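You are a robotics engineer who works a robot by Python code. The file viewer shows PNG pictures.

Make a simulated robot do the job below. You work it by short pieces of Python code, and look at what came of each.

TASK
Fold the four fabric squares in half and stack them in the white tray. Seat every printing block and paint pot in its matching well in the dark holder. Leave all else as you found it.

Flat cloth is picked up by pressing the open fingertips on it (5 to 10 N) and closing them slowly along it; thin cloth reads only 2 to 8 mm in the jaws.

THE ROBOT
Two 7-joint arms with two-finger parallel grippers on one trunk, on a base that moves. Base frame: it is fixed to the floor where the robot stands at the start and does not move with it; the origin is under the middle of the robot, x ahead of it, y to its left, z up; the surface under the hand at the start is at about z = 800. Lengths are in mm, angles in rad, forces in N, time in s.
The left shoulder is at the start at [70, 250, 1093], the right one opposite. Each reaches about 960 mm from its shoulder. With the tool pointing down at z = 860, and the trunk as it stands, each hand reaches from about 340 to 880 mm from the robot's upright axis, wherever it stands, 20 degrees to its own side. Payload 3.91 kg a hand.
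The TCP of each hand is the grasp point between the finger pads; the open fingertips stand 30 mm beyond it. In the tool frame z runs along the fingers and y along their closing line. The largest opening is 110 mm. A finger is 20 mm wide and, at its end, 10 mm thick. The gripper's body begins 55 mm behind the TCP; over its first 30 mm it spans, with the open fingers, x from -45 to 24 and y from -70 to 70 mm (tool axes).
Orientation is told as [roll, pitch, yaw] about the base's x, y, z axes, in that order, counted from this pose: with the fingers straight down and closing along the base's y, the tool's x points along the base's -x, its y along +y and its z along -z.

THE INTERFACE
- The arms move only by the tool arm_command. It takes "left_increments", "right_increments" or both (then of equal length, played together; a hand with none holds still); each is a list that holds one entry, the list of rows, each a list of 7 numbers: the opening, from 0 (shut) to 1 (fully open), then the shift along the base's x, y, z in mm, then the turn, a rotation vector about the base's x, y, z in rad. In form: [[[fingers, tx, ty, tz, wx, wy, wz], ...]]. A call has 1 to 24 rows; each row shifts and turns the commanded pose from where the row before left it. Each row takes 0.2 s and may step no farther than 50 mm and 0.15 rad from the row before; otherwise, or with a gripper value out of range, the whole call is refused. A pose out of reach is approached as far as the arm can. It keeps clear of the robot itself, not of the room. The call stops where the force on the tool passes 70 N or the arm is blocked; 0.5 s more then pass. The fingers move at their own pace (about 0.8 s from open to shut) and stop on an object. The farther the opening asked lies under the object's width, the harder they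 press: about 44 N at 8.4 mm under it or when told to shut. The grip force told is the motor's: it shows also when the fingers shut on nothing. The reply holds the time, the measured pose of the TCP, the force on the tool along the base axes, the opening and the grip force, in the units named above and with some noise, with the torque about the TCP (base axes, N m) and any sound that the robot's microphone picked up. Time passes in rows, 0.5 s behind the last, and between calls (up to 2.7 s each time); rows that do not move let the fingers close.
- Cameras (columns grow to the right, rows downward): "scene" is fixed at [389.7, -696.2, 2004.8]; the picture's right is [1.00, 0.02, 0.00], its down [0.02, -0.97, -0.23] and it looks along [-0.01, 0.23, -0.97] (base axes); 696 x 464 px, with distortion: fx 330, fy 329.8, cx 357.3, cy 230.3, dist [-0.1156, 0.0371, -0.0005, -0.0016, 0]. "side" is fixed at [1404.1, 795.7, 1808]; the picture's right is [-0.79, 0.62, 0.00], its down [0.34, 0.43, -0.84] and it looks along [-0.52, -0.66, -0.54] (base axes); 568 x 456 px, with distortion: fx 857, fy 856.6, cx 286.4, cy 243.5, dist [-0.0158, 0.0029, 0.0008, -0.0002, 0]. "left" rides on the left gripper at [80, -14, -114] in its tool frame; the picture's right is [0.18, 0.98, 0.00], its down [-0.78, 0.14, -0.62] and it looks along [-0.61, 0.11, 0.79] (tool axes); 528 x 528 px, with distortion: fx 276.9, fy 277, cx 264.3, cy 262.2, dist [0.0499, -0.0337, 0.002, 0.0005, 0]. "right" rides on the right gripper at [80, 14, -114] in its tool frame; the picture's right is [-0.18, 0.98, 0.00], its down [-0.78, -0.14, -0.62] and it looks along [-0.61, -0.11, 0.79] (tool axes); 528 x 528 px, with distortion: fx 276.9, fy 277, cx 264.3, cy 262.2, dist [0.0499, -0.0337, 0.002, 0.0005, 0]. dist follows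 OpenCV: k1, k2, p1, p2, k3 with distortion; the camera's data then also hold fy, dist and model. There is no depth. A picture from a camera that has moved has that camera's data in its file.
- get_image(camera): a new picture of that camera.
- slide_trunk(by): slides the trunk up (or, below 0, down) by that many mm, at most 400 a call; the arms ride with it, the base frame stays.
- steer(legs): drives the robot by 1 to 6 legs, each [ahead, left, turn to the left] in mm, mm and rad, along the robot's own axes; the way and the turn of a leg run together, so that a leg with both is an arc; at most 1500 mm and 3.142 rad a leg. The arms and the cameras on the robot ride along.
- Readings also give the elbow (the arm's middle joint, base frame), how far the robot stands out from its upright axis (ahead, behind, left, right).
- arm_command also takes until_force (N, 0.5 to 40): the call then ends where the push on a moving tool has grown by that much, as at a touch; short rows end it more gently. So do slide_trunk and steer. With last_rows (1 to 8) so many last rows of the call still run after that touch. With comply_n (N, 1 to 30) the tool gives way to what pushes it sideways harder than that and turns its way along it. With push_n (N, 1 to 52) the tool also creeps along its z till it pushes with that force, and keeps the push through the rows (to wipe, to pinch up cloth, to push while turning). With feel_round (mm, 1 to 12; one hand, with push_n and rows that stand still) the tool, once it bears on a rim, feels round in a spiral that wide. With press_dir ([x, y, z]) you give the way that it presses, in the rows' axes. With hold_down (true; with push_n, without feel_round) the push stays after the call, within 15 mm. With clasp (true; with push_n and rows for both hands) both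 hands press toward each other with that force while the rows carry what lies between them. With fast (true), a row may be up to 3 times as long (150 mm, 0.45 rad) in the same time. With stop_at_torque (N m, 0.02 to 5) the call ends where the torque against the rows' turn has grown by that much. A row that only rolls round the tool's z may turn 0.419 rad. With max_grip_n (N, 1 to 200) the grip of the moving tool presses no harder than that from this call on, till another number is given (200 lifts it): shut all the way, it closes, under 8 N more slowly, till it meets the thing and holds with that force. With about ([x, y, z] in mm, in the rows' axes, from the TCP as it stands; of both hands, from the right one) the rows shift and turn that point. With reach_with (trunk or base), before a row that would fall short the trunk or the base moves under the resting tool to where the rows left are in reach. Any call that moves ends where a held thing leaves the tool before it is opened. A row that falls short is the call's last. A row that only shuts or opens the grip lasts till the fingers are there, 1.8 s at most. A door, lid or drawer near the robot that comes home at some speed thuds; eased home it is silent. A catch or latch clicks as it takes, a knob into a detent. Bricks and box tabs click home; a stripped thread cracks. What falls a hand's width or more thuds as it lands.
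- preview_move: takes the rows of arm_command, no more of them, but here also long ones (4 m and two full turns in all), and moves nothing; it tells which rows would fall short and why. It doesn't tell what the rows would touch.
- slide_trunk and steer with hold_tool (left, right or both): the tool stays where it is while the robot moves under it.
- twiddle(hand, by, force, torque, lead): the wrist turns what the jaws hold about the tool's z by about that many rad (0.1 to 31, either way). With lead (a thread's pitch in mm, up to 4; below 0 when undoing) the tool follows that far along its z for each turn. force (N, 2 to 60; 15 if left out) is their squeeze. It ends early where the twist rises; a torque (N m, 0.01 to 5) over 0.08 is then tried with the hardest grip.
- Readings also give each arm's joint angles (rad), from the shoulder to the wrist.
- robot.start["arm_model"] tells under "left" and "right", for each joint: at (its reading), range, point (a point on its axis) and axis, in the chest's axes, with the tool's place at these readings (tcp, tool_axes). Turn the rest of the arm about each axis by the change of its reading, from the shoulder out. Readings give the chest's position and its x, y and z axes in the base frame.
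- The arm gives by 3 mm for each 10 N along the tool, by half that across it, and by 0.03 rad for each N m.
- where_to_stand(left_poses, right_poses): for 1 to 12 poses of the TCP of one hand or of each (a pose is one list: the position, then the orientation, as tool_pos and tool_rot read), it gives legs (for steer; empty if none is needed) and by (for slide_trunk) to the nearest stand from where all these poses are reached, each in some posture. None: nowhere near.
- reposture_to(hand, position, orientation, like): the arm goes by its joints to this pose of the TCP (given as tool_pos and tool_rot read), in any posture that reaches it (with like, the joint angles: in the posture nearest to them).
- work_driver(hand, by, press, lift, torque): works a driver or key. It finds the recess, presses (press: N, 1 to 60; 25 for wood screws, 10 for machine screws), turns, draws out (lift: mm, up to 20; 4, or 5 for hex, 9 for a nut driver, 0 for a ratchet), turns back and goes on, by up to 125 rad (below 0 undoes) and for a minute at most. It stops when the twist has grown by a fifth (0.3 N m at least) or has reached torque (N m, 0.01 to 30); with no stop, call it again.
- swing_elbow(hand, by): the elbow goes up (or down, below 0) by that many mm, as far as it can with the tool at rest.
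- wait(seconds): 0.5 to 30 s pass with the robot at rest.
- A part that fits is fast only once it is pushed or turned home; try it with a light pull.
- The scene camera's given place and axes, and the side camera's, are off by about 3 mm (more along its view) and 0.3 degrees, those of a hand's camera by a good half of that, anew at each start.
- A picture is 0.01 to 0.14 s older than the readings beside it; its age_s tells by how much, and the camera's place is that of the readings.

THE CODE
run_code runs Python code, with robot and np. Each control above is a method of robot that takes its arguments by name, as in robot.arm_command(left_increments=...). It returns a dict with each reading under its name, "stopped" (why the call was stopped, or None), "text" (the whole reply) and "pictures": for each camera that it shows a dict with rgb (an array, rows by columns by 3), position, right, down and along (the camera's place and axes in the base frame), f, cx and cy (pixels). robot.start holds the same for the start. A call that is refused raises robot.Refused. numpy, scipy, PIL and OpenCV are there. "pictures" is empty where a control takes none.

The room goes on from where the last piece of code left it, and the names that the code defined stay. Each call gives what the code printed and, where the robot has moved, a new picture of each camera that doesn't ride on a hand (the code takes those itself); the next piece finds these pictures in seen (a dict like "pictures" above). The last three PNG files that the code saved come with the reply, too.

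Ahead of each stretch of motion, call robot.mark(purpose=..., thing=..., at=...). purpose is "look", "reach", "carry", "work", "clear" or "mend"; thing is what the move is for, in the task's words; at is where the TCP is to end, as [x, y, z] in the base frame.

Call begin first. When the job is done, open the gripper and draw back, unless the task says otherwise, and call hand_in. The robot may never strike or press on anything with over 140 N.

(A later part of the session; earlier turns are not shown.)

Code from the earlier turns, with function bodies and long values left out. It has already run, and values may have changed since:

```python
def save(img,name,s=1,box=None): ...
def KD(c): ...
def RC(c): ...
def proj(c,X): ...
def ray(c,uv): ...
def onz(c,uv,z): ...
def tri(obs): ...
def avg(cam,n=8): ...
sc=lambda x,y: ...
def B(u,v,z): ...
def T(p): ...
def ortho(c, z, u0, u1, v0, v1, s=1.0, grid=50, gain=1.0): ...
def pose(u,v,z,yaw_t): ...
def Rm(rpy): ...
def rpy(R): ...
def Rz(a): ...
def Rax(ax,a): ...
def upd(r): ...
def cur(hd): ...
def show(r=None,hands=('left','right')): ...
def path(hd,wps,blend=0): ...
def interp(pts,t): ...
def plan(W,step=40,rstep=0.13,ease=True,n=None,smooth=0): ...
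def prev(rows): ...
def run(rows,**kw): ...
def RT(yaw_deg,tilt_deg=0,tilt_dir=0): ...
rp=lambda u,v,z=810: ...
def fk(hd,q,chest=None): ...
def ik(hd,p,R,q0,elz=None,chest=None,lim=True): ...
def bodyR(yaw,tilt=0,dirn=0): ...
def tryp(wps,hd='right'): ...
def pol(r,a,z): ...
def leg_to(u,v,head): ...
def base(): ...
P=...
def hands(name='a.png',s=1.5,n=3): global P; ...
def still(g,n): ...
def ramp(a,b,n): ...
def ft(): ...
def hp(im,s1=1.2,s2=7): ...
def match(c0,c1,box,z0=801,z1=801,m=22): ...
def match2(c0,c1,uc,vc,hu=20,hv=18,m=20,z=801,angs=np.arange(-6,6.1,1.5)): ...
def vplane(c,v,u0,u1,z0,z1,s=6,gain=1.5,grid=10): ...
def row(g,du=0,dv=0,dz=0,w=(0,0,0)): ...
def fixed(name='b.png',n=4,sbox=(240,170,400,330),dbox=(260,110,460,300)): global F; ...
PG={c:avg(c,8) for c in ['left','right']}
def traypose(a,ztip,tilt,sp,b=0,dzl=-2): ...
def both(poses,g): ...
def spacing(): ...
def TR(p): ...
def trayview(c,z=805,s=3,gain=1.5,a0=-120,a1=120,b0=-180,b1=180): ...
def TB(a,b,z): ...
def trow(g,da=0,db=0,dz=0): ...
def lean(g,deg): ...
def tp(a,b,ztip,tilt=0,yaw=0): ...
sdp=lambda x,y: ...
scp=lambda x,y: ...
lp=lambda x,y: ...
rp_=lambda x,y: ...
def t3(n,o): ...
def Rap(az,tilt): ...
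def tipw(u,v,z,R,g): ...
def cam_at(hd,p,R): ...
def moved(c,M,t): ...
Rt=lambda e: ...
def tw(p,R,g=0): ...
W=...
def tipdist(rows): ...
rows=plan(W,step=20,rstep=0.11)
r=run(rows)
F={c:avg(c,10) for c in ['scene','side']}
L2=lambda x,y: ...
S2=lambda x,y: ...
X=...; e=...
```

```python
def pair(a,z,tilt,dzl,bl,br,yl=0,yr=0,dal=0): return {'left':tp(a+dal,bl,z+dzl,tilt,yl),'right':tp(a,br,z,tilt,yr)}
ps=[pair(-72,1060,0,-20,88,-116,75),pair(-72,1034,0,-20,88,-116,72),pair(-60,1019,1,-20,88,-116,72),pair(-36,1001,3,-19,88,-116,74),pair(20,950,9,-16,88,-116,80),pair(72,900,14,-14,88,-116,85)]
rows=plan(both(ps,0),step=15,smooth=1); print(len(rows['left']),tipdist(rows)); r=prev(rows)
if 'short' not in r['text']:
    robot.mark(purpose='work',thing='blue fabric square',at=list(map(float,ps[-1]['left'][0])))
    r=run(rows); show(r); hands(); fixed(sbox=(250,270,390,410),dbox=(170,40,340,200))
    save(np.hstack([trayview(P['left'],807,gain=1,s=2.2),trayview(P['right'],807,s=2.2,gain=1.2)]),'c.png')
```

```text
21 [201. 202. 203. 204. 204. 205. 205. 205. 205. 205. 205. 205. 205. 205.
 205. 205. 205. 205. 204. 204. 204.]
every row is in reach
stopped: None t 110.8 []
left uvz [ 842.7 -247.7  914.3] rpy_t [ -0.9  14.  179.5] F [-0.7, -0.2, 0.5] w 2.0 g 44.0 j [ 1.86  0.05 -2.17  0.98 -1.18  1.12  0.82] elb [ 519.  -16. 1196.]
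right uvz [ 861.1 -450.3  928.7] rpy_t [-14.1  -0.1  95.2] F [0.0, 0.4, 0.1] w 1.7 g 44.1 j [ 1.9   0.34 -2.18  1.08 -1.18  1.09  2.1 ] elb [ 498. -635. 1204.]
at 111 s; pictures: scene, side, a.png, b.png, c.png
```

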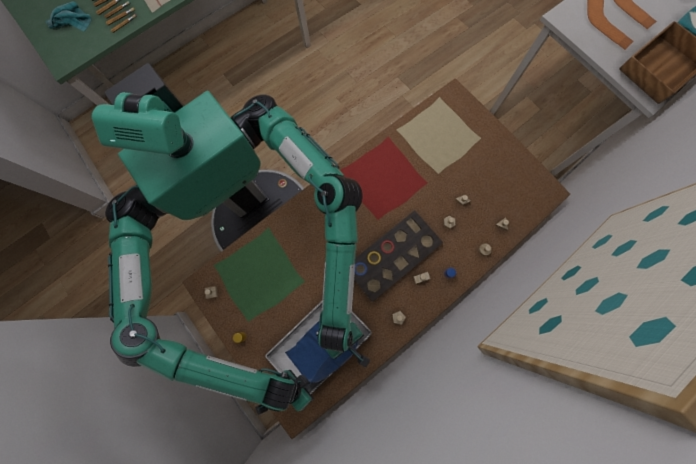

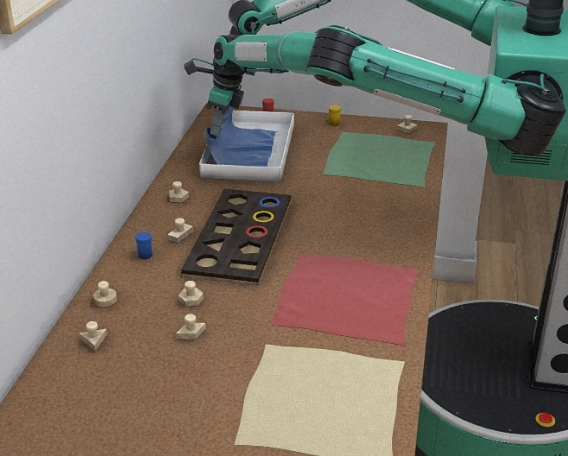

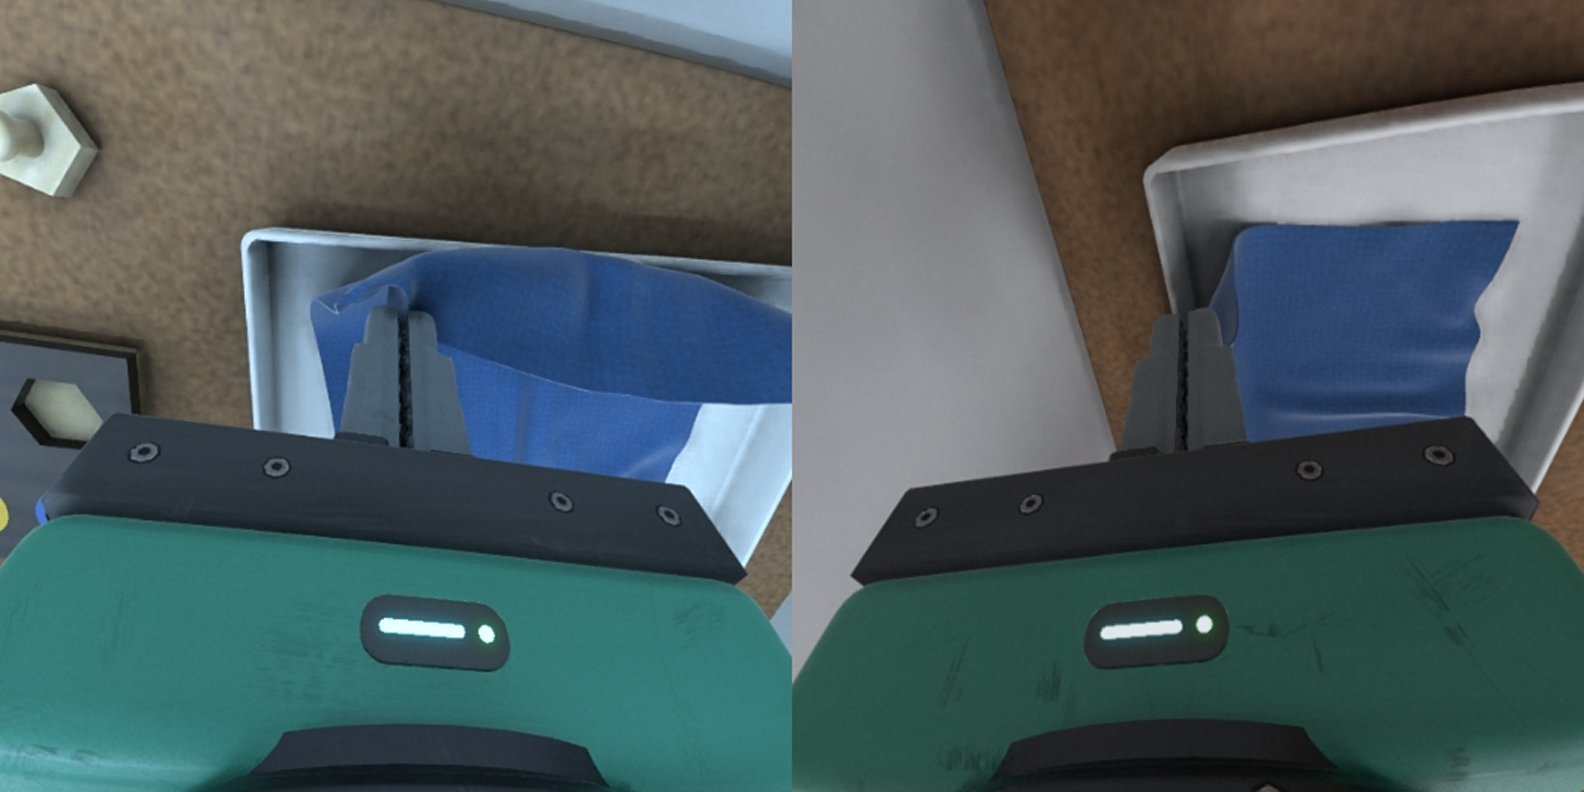

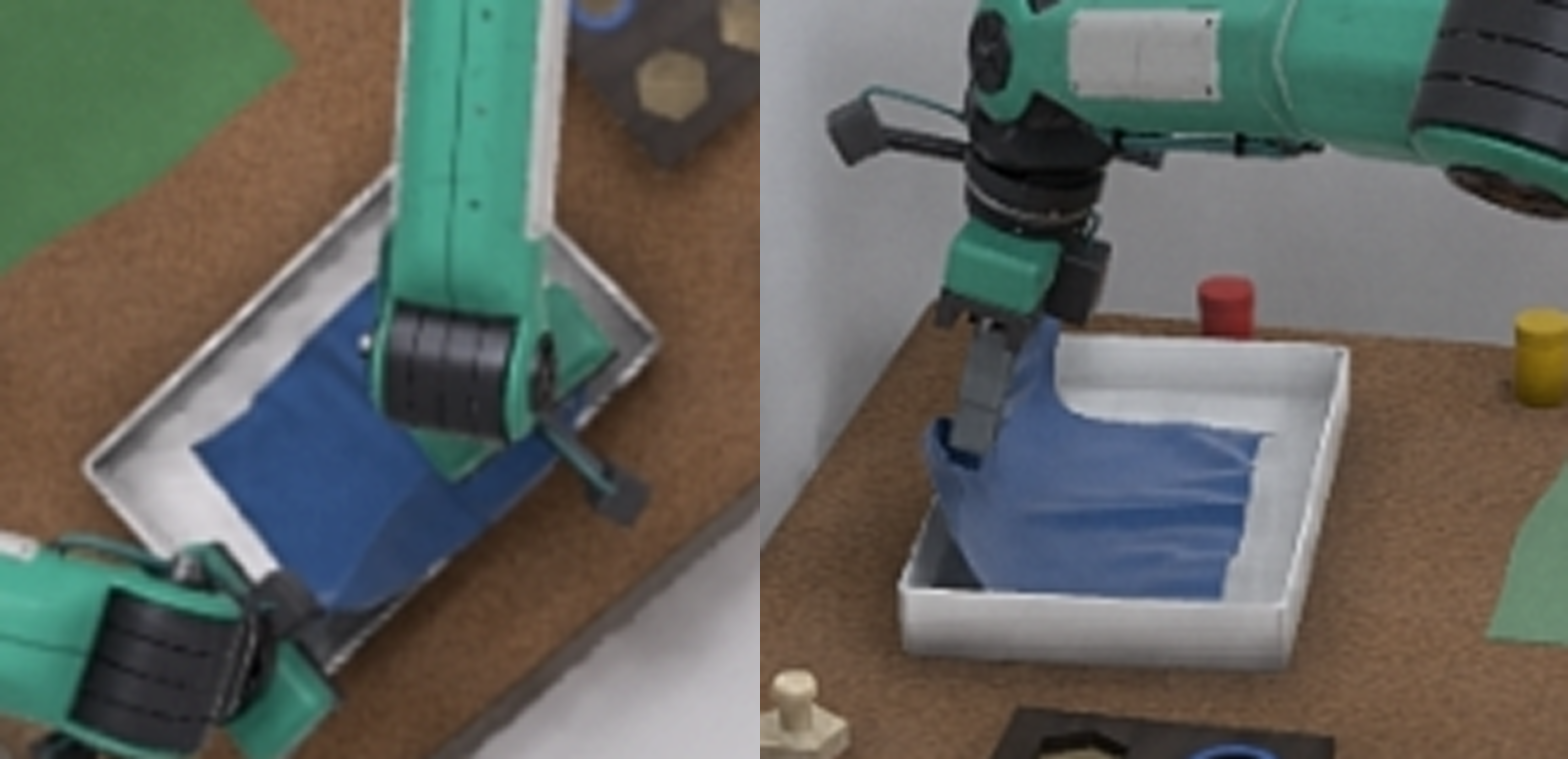

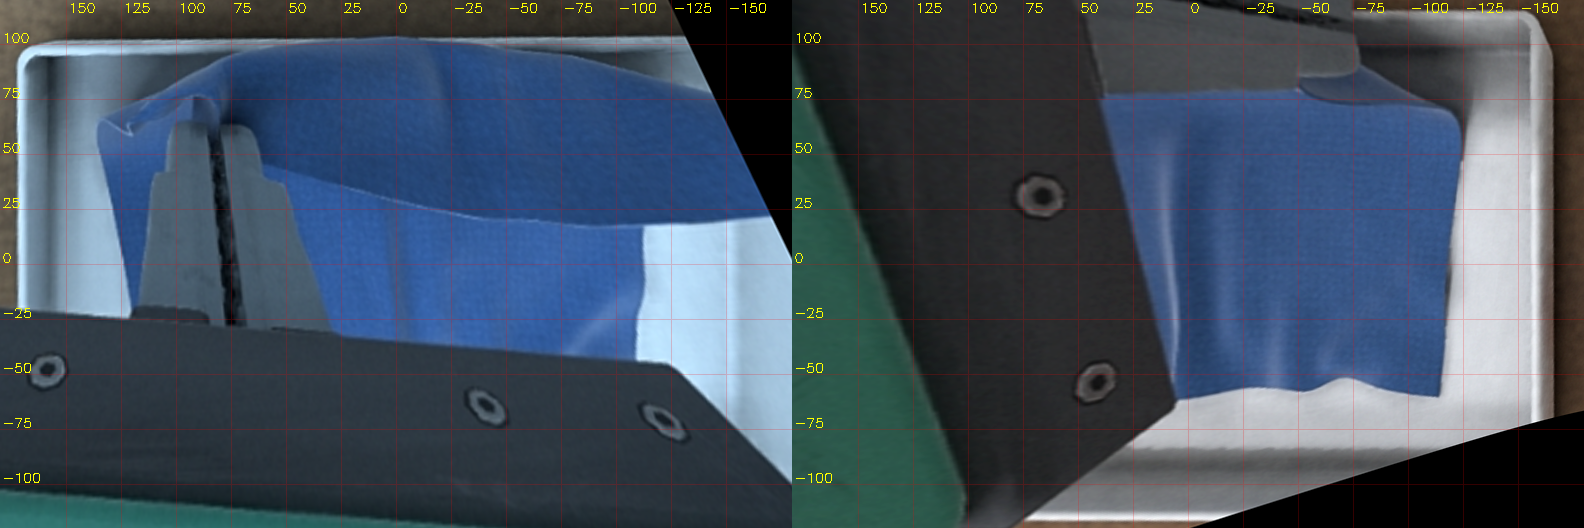

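```python
ps=[pair(48,896,17,-13,88,-116,88,0,-2),pair(10,876,21,-11,89,-115,90,0,-5),pair(-22,846,25,-8,89,-115,90,0,-7),pair(-42,816,26,-4,90,-114,90,0,-8)]
for p_,tl,(a,z) in zip(ps,(13,11,9,7),((46,883),(5,865),(-29,838),(-50,812))): p_['left']=tp(a,89,z,tl,89)
rows=plan(both(ps,0),step=15,smooth=1); print(len(rows['left']),tipdist(rows))
robot.mark(purpose='work',thing='blue fabric square',at=list(map(float,ps[-1]['left'][0])))
r=run(rows); show(r); ft(); hands(); fixed(sbox=(250,270,390,410),dbox=(170,40,340,200))
save(np.hstack([trayview(P['left'],809,gain=1,s=2.2),trayview(P['right'],809,s=2.2,gain=1.2)]),'c.png')
```

```text
12 [204. 205. 205. 205. 205. 204. 204. 204. 204. 204. 203. 203.]
stopped: None t 113.8 []
left uvz [ 724.8 -256.7  842.6] rpy_t [  -0.4    7.  -176. ] F [-0.7, -0.2, 0.7] w 2.0 g 44.2 j [ 1.89  0.12 -2.24  1.39 -1.22  1.01  1.18] elb [ 514.   13. 1207.]
right uvz [ 740.6 -459.7  843. ] rpy_t [-25.8   0.   95. ] F [-0.1, 0.1, 0.0] w 1.7 g 43.9 j [ 1.82  0.64 -2.11  1.73 -1.88  0.92  2.72] elb [ 455. -743. 1163.]
left F [-0.3 -0.7  0.7] M [ 0.088 -0.036 -0.03 ]
right F [-0.1 -0.   0. ] M [-0.003  0.042 -0.03 ]
at 114 s; pictures: scene, side, a.png, b.png, c.png
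```

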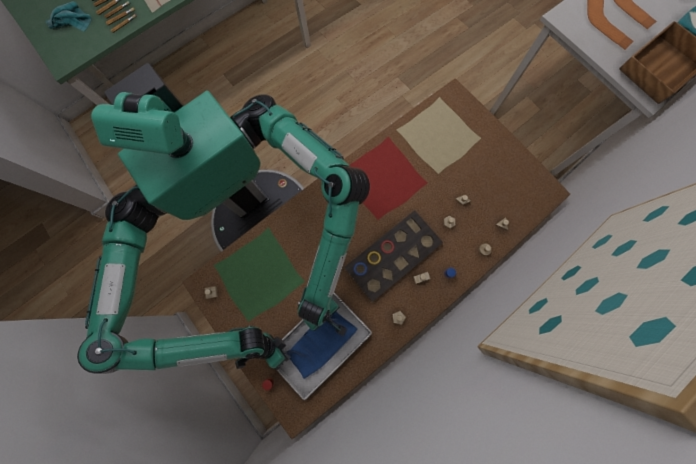

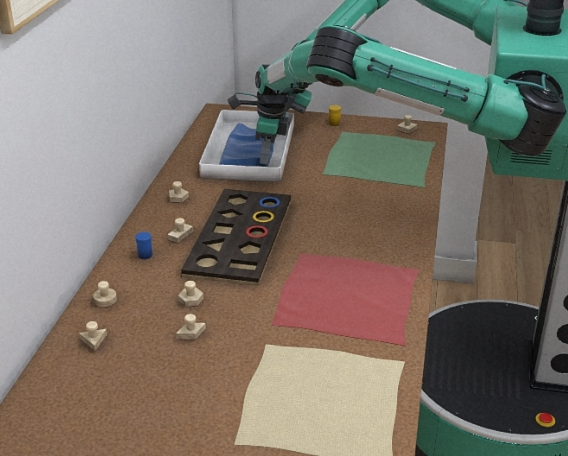

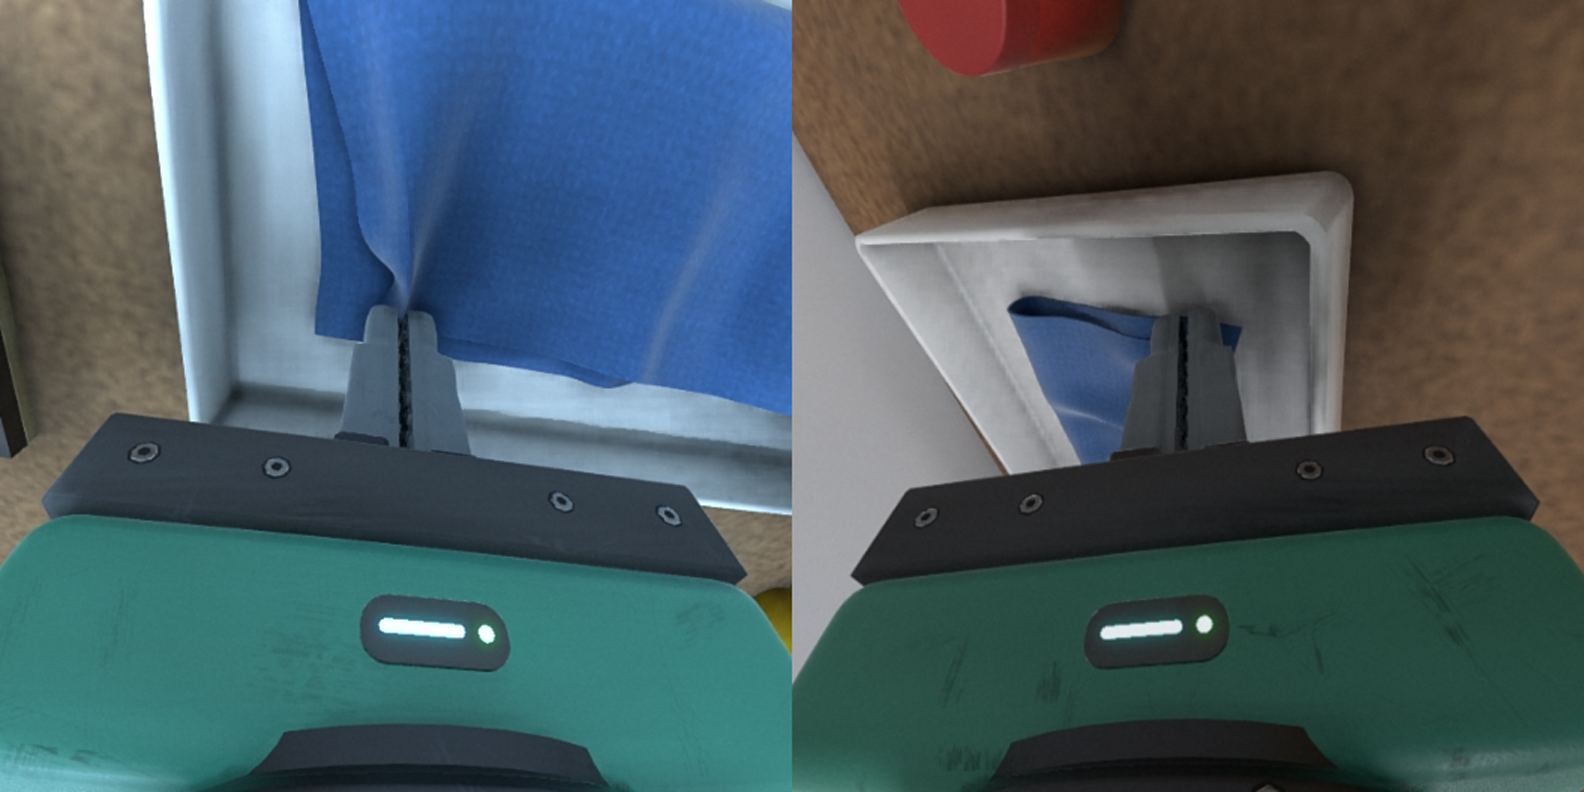

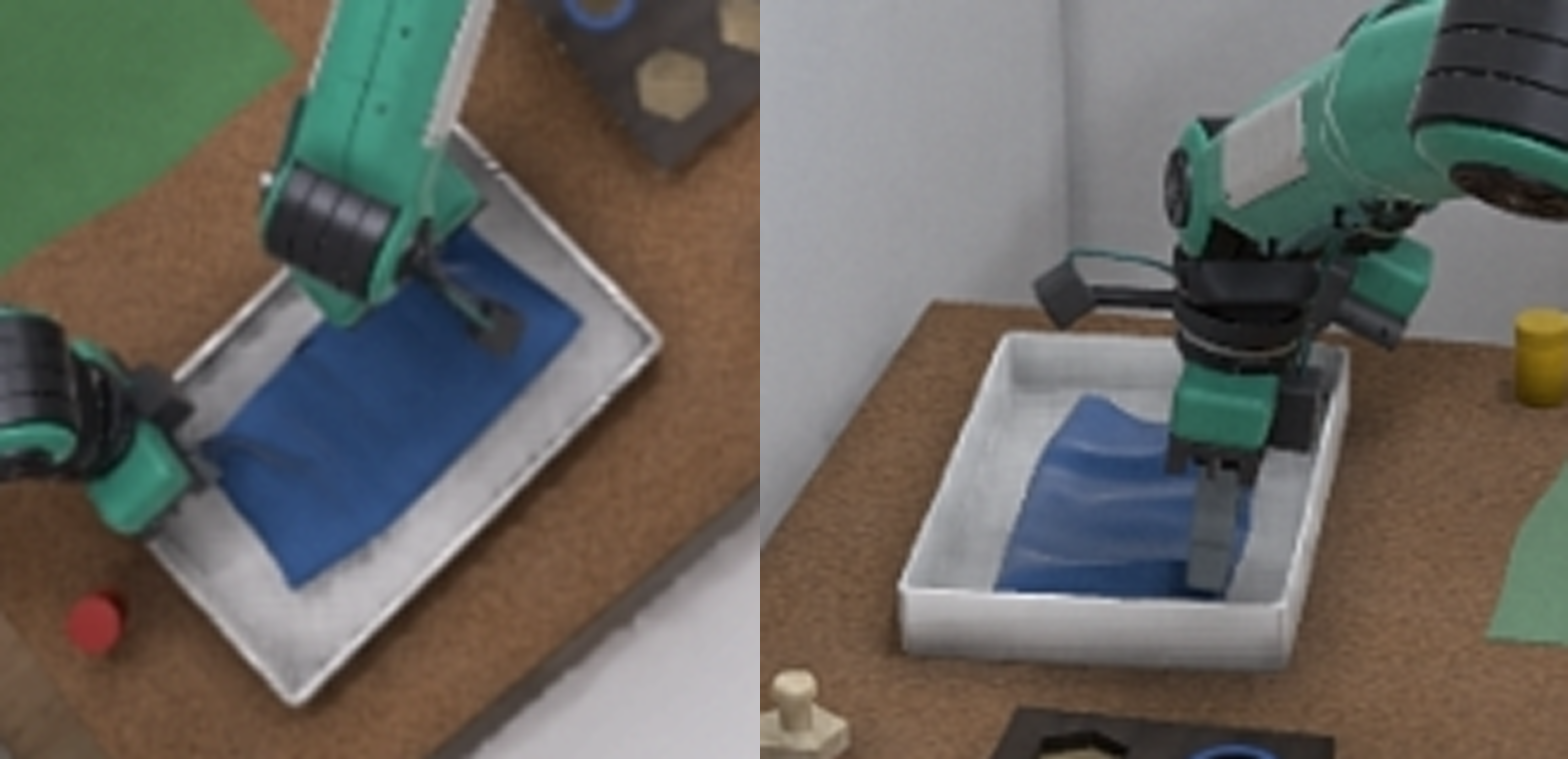

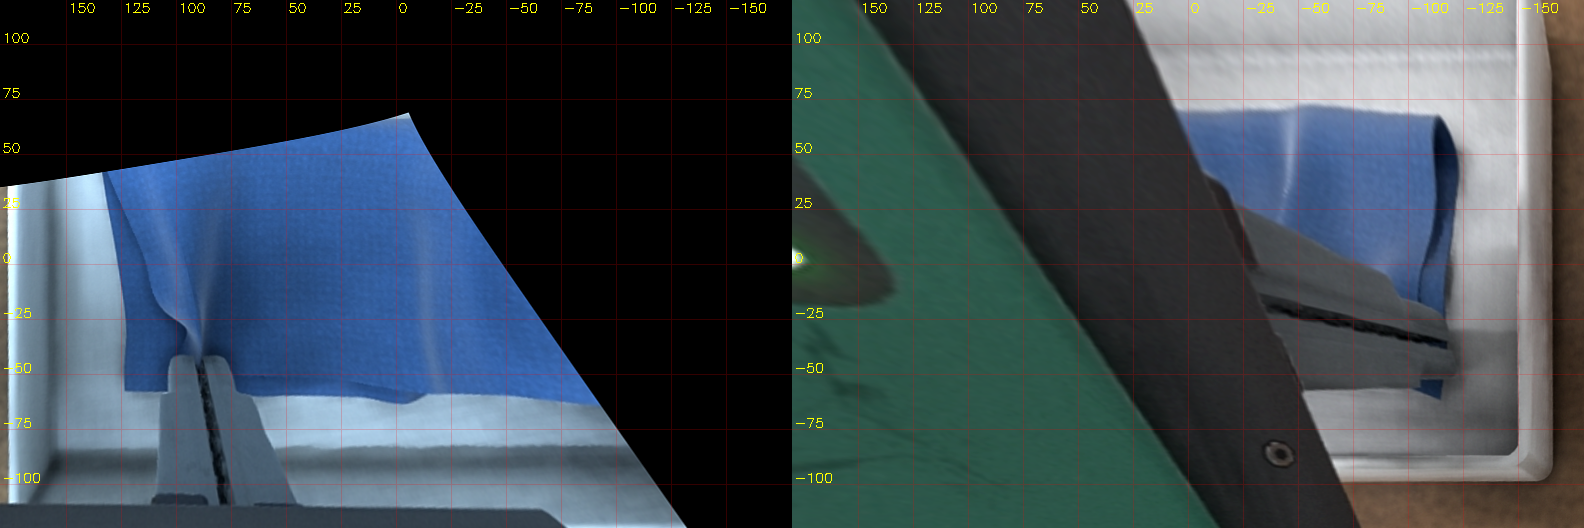

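```python
hands(n=8)
save(np.clip(P['left']['rgb'][110:280,190:340].astype(float)*1.3,0,255).astype(np.uint8),'a.png',6)
```

```text
at 114 s; pictures: a.png
```

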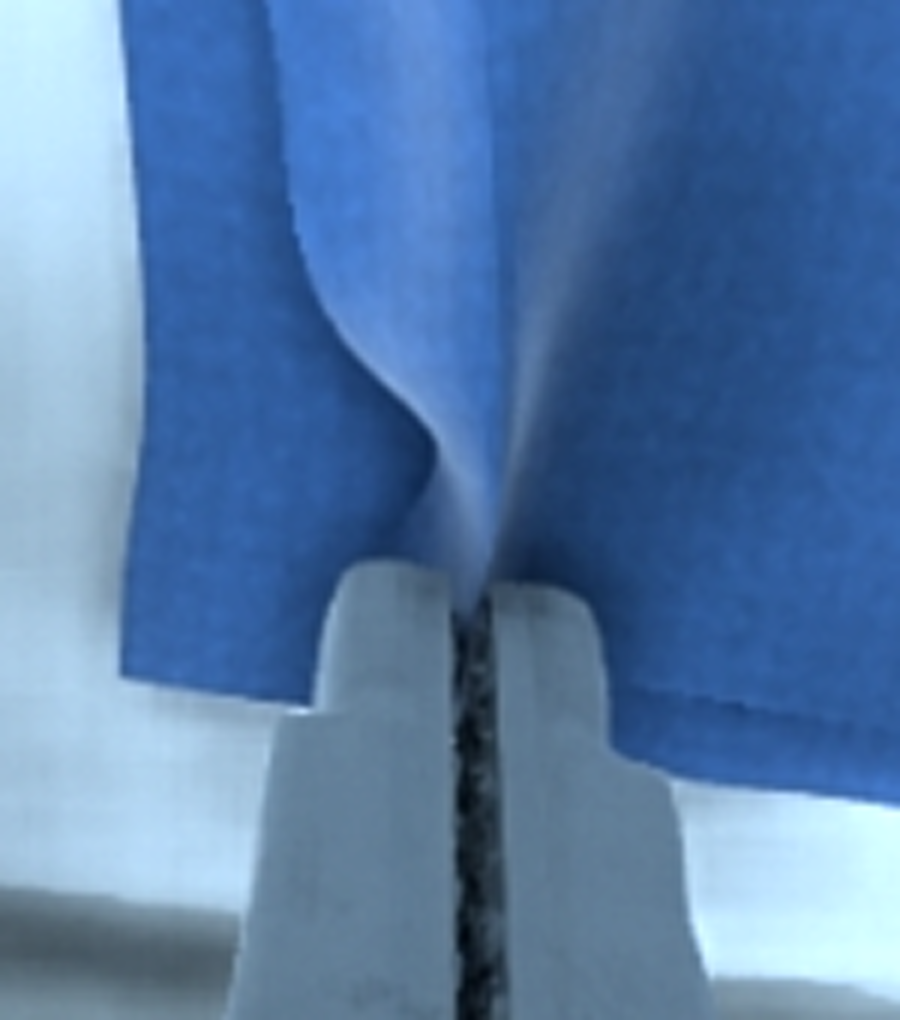

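```python
robot.mark(purpose='clear',thing='blue fabric square',at=list(map(float,tp(-55,102,808)[0])))
r=run({'left':[trow(0,-3,0,-1),trow(0,-2,0,-1),trow(0),trow(0)]+[trow(g,0,2.6) for g in (0.07,0.12,0.17,0.22,0.26)]+[trow(0.26)]},push_n=3); show(r); ft()
hands(); save(trayview(P['left'],809,gain=1.1,s=4,b0=0,a1=60),'b.png')
```

```text
stopped: None t 116.3 []
left uvz [ 718.5 -244.1  837.2] rpy_t [  -0.3    7.1 -176. ] F [-0.8, -0.2, 0.4] w 29.1 g 0.0 j [ 1.9   0.15 -2.25  1.44 -1.24  0.99  1.19] elb [ 513.   25. 1209.]
right uvz [ 740.6 -459.7  843.1] rpy_t [-25.9   0.1  95. ] F [-0.2, 0.1, 0.2] w 1.7 g 43.9 j [ 1.82  0.64 -2.11  1.73 -1.88  0.92  2.73] elb [ 455. -743. 1163.]
left F [-0.4 -0.7  0.4] M [ 0.103 -0.049  0.01 ]
right F [-0.2 -0.1  0.2] M [ 0.017  0.051 -0.02 ]
at 116 s; pictures: scene, side, a.png, b.png
```

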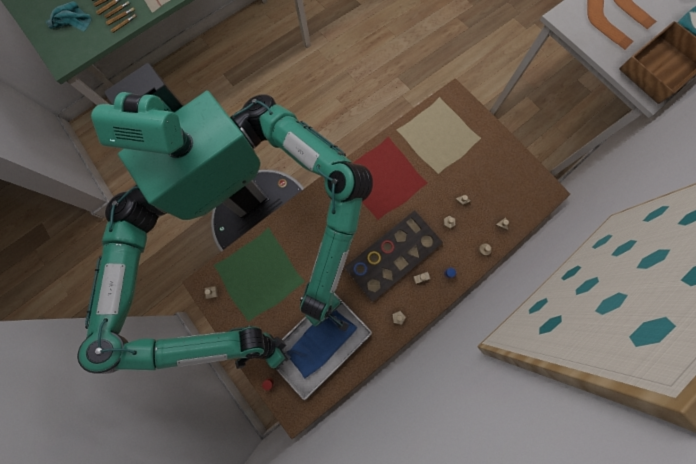

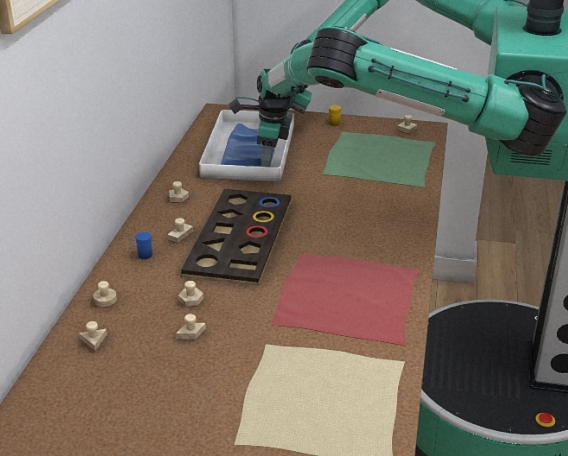

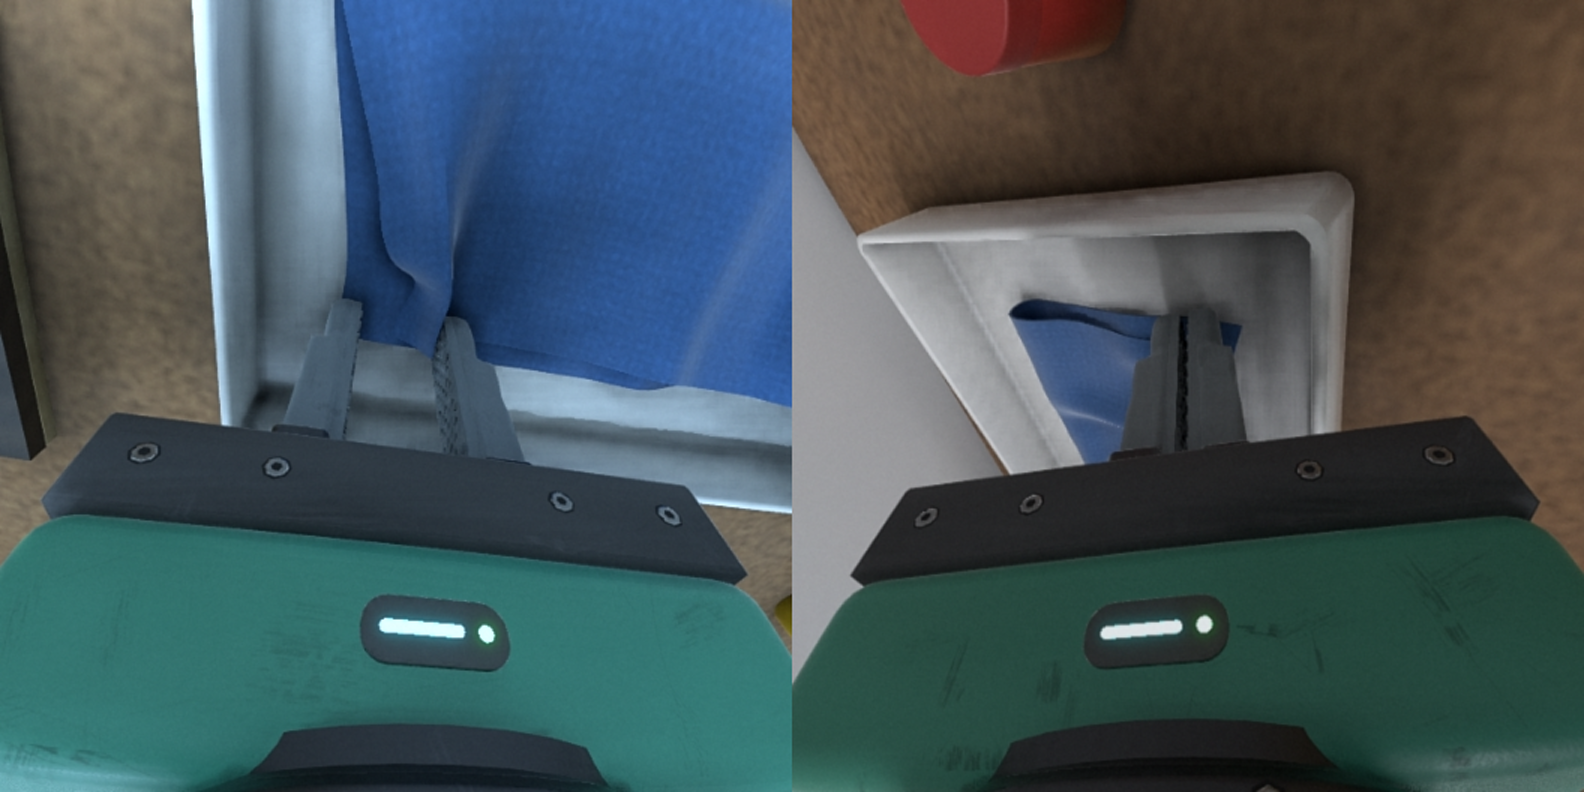

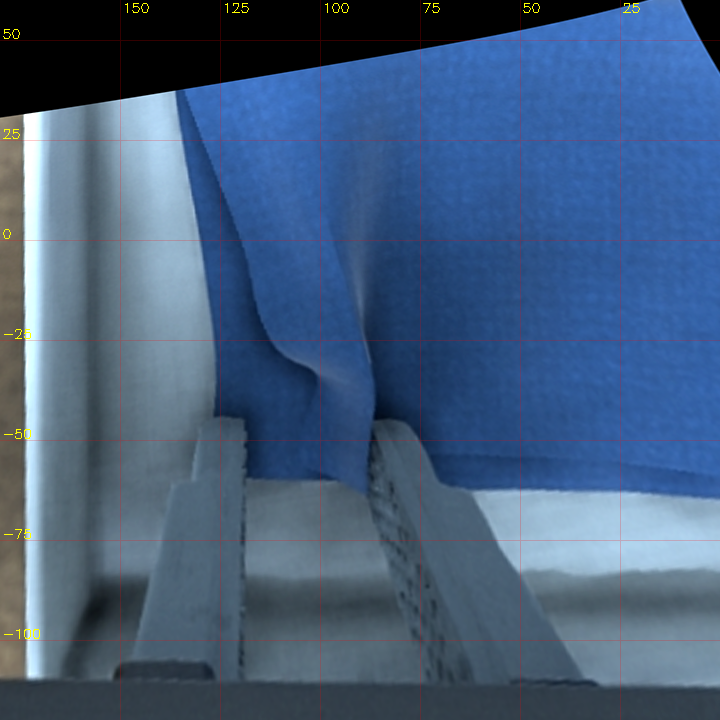

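```python
gl=T(onz(PG['left'],[(243/1.5,213/1.5),(560/1.5,290/1.5)],801)); gr=T(onz(PG['right'],[(252/1.5,207/1.5),(609/1.5,161/1.5)],801)); print(gl.round(),gr.round())
robot.mark(purpose='clear',thing='blue fabric square',at=list(map(float,tp(-60,-114,880,20)[0])))
r=run({'right':still(0.14,2)})
robot.mark(purpose='reach',thing='green fabric square',at=list(map(float,B(558,-262,900))))
W={'left':[(*tp(-56,102,850,6,85),0.27),(*tp(-80,100,892,4,62),0.3),(B(620,-255,925),RT(115),0.32),(B(558,-262,905),RT(87),0.32)],
   'right':[(*tp(-55,-114,850,22),0.15),(*tp(-85,-116,892,14),0.25),(B(615,-478,925),RT(88,4),0.32),(B(546,-482,905),RT(87),0.32)]}
rows=plan(W,step=28,rstep=0.14,smooth=1); print(len(rows['left'])); r=prev(rows)
if 'short' not in r['text']:
    r=run(rows); show(r); hands(n=5)
    save(np.hstack([ortho(P[c],801,420,640,v0,v0+200,4,25) for c,v0 in [('left',-380),('right',-560)]]),'b.png')
    save(trayview(avg('scene',10),810,3,1.7),'c.png')
```

```text
[[ 579. -247.  801.]
 [ 328. -231.  801.]] [[ 569. -497.  801.]
 [ 321. -482.  801.]]
15
every row is in reach
stopped: None t 120.5 []
left uvz [ 558.  -262.4  905.8] rpy_t [-0.   0.2 87.1] F [-0.1, -0.3, 0.6] w 35.1 g 0.1 j [ 1.96  0.3  -1.99  1.88 -1.29  1.18 -0.16] elb [ 495.   80. 1231.]
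right uvz [ 544.7 -481.8  904.8] rpy_t [-0.3  0.  87. ] F [-0.1, 0.1, 0.2] w 35.7 g 0.1 j [ 2.01  0.83 -2.08  2.13 -1.42  1.27  2.82] elb [ 390. -803. 1203.]
at 121 s; pictures: scene, side, a.png, b.png, c.png
```

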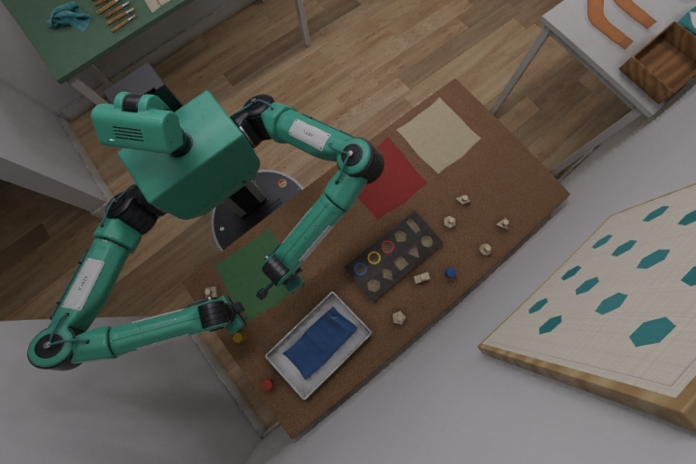

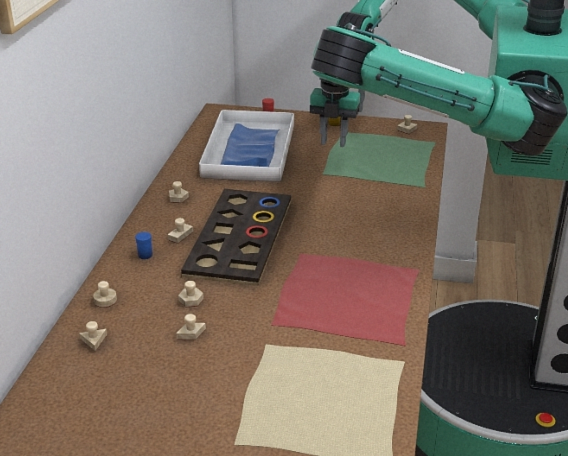

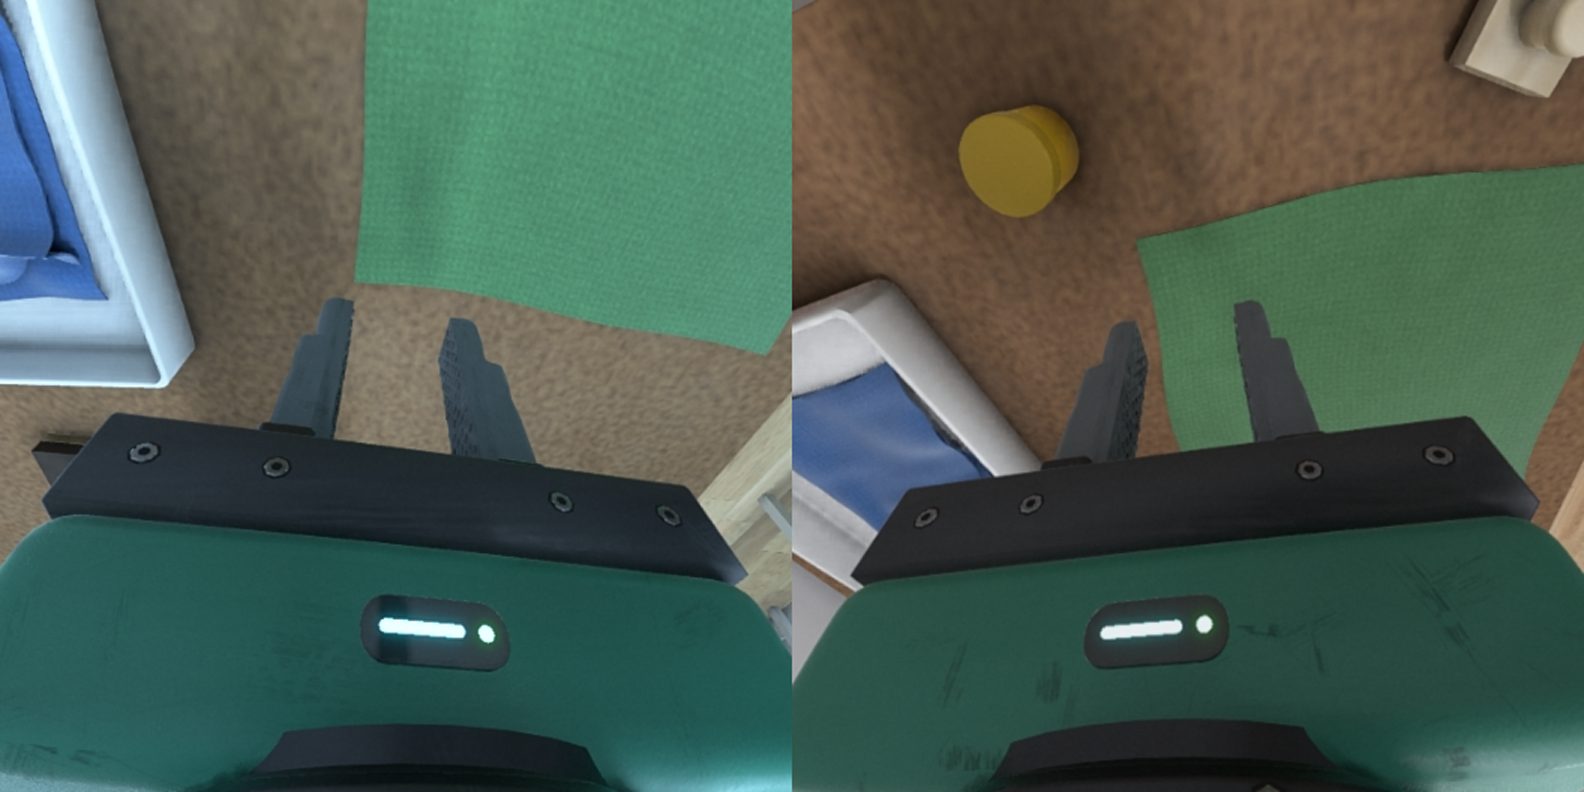

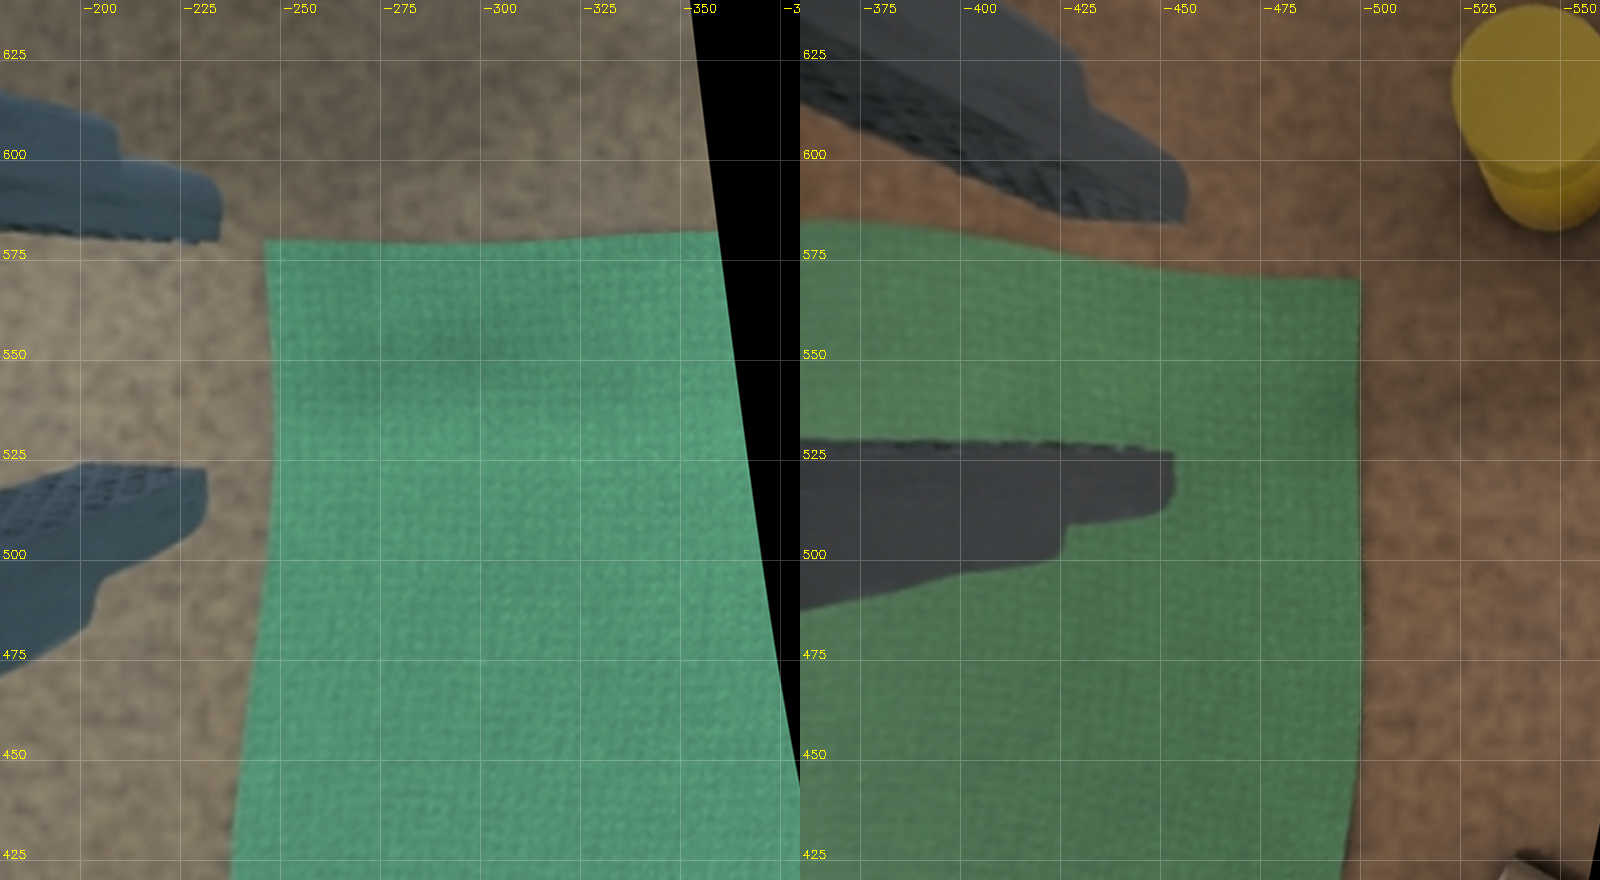

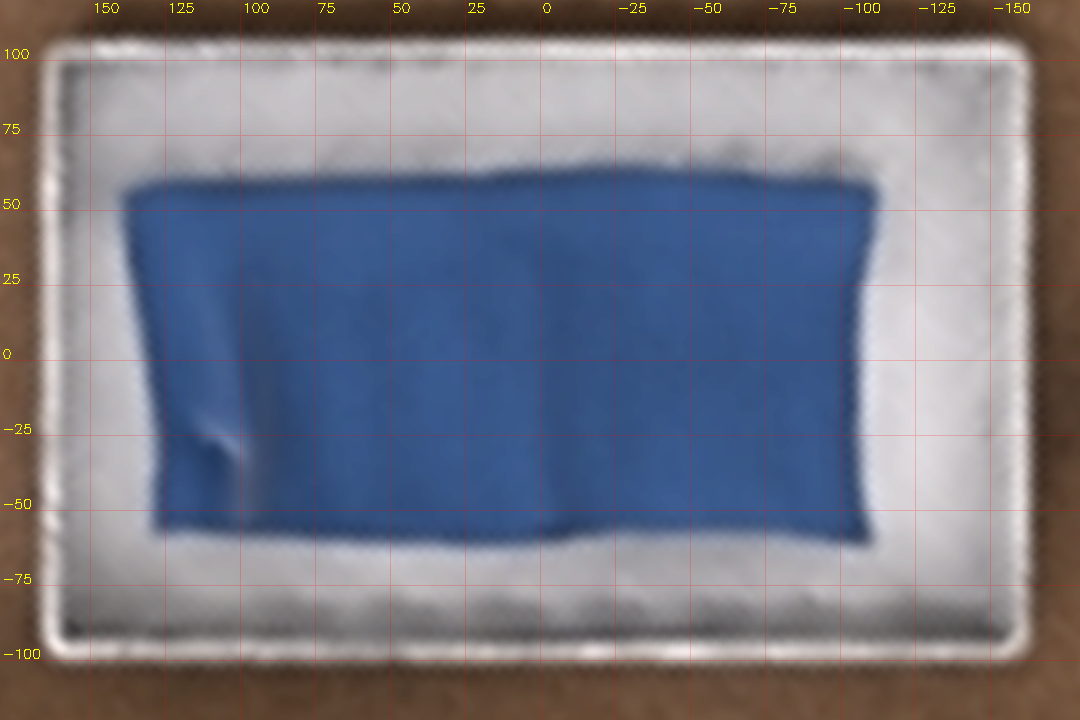

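```python
def pinch_far(L,Rr,yl,yr,name):
    Rl,Rr_=RT(yl,0.9,180),RT(yr,0.9,180)
    robot.mark(purpose='reach',thing=name,at=list(map(float,B(*L,829))))
    r=run(plan({'left':[(B(*L,833),Rl,0.32)],'right':[(B(*Rr,835),Rr_,0.32)]},step=22)); assert not r['stopped'],r['stopped']
    robot.mark(purpose='work',thing=name,at=list(map(float,B(L[0]-16,L[1],829))))
    cl=still(.32,6)+[row(g,-2.2) for g in [0.28,0.24,0.20,0.16,0.12]]+[row(0,-5)]+still(0,2)
    r=run({'left':cl,'right':cl},push_n=7); show(r); ft(); return r
r=pinch_far((557.5,-258),(548,-489),89,88,'green fabric square')
hands(n=4)
save(np.hstack([ortho(P[c],801,420,640,v0,v0+200,4,25) for c,v0 in [('left',-380),('right',-560)]]),'b.png')
```

```text
stopped: None t 125.0 []
left uvz [ 543.1 -257.8  829.1] rpy_t [ 0.3  0.  89.2] F [2.9, -3.8, 6.9] w 2.1 g 44.0 j [ 1.85  0.27 -2.07  1.91 -1.44  1.09 -0.04] elb [ 510.   71. 1191.]
right uvz [ 534.1 -488.7  830.7] rpy_t [ 0.6  0.1 87.9] F [2.0, -2.2, 4.7] w 0.0 g 33.4 j [ 1.89  0.83 -2.16  2.13 -1.57  1.17  2.84] elb [ 403. -802. 1170.]
left F [ 4.8 -0.3  6.9] M [ 0.051 -0.11  -0.02 ]
right F [3.  0.1 4.7] M [ 0.017 -0.133 -0.02 ]
at 125 s; pictures: scene, side, a.png, b.png
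```

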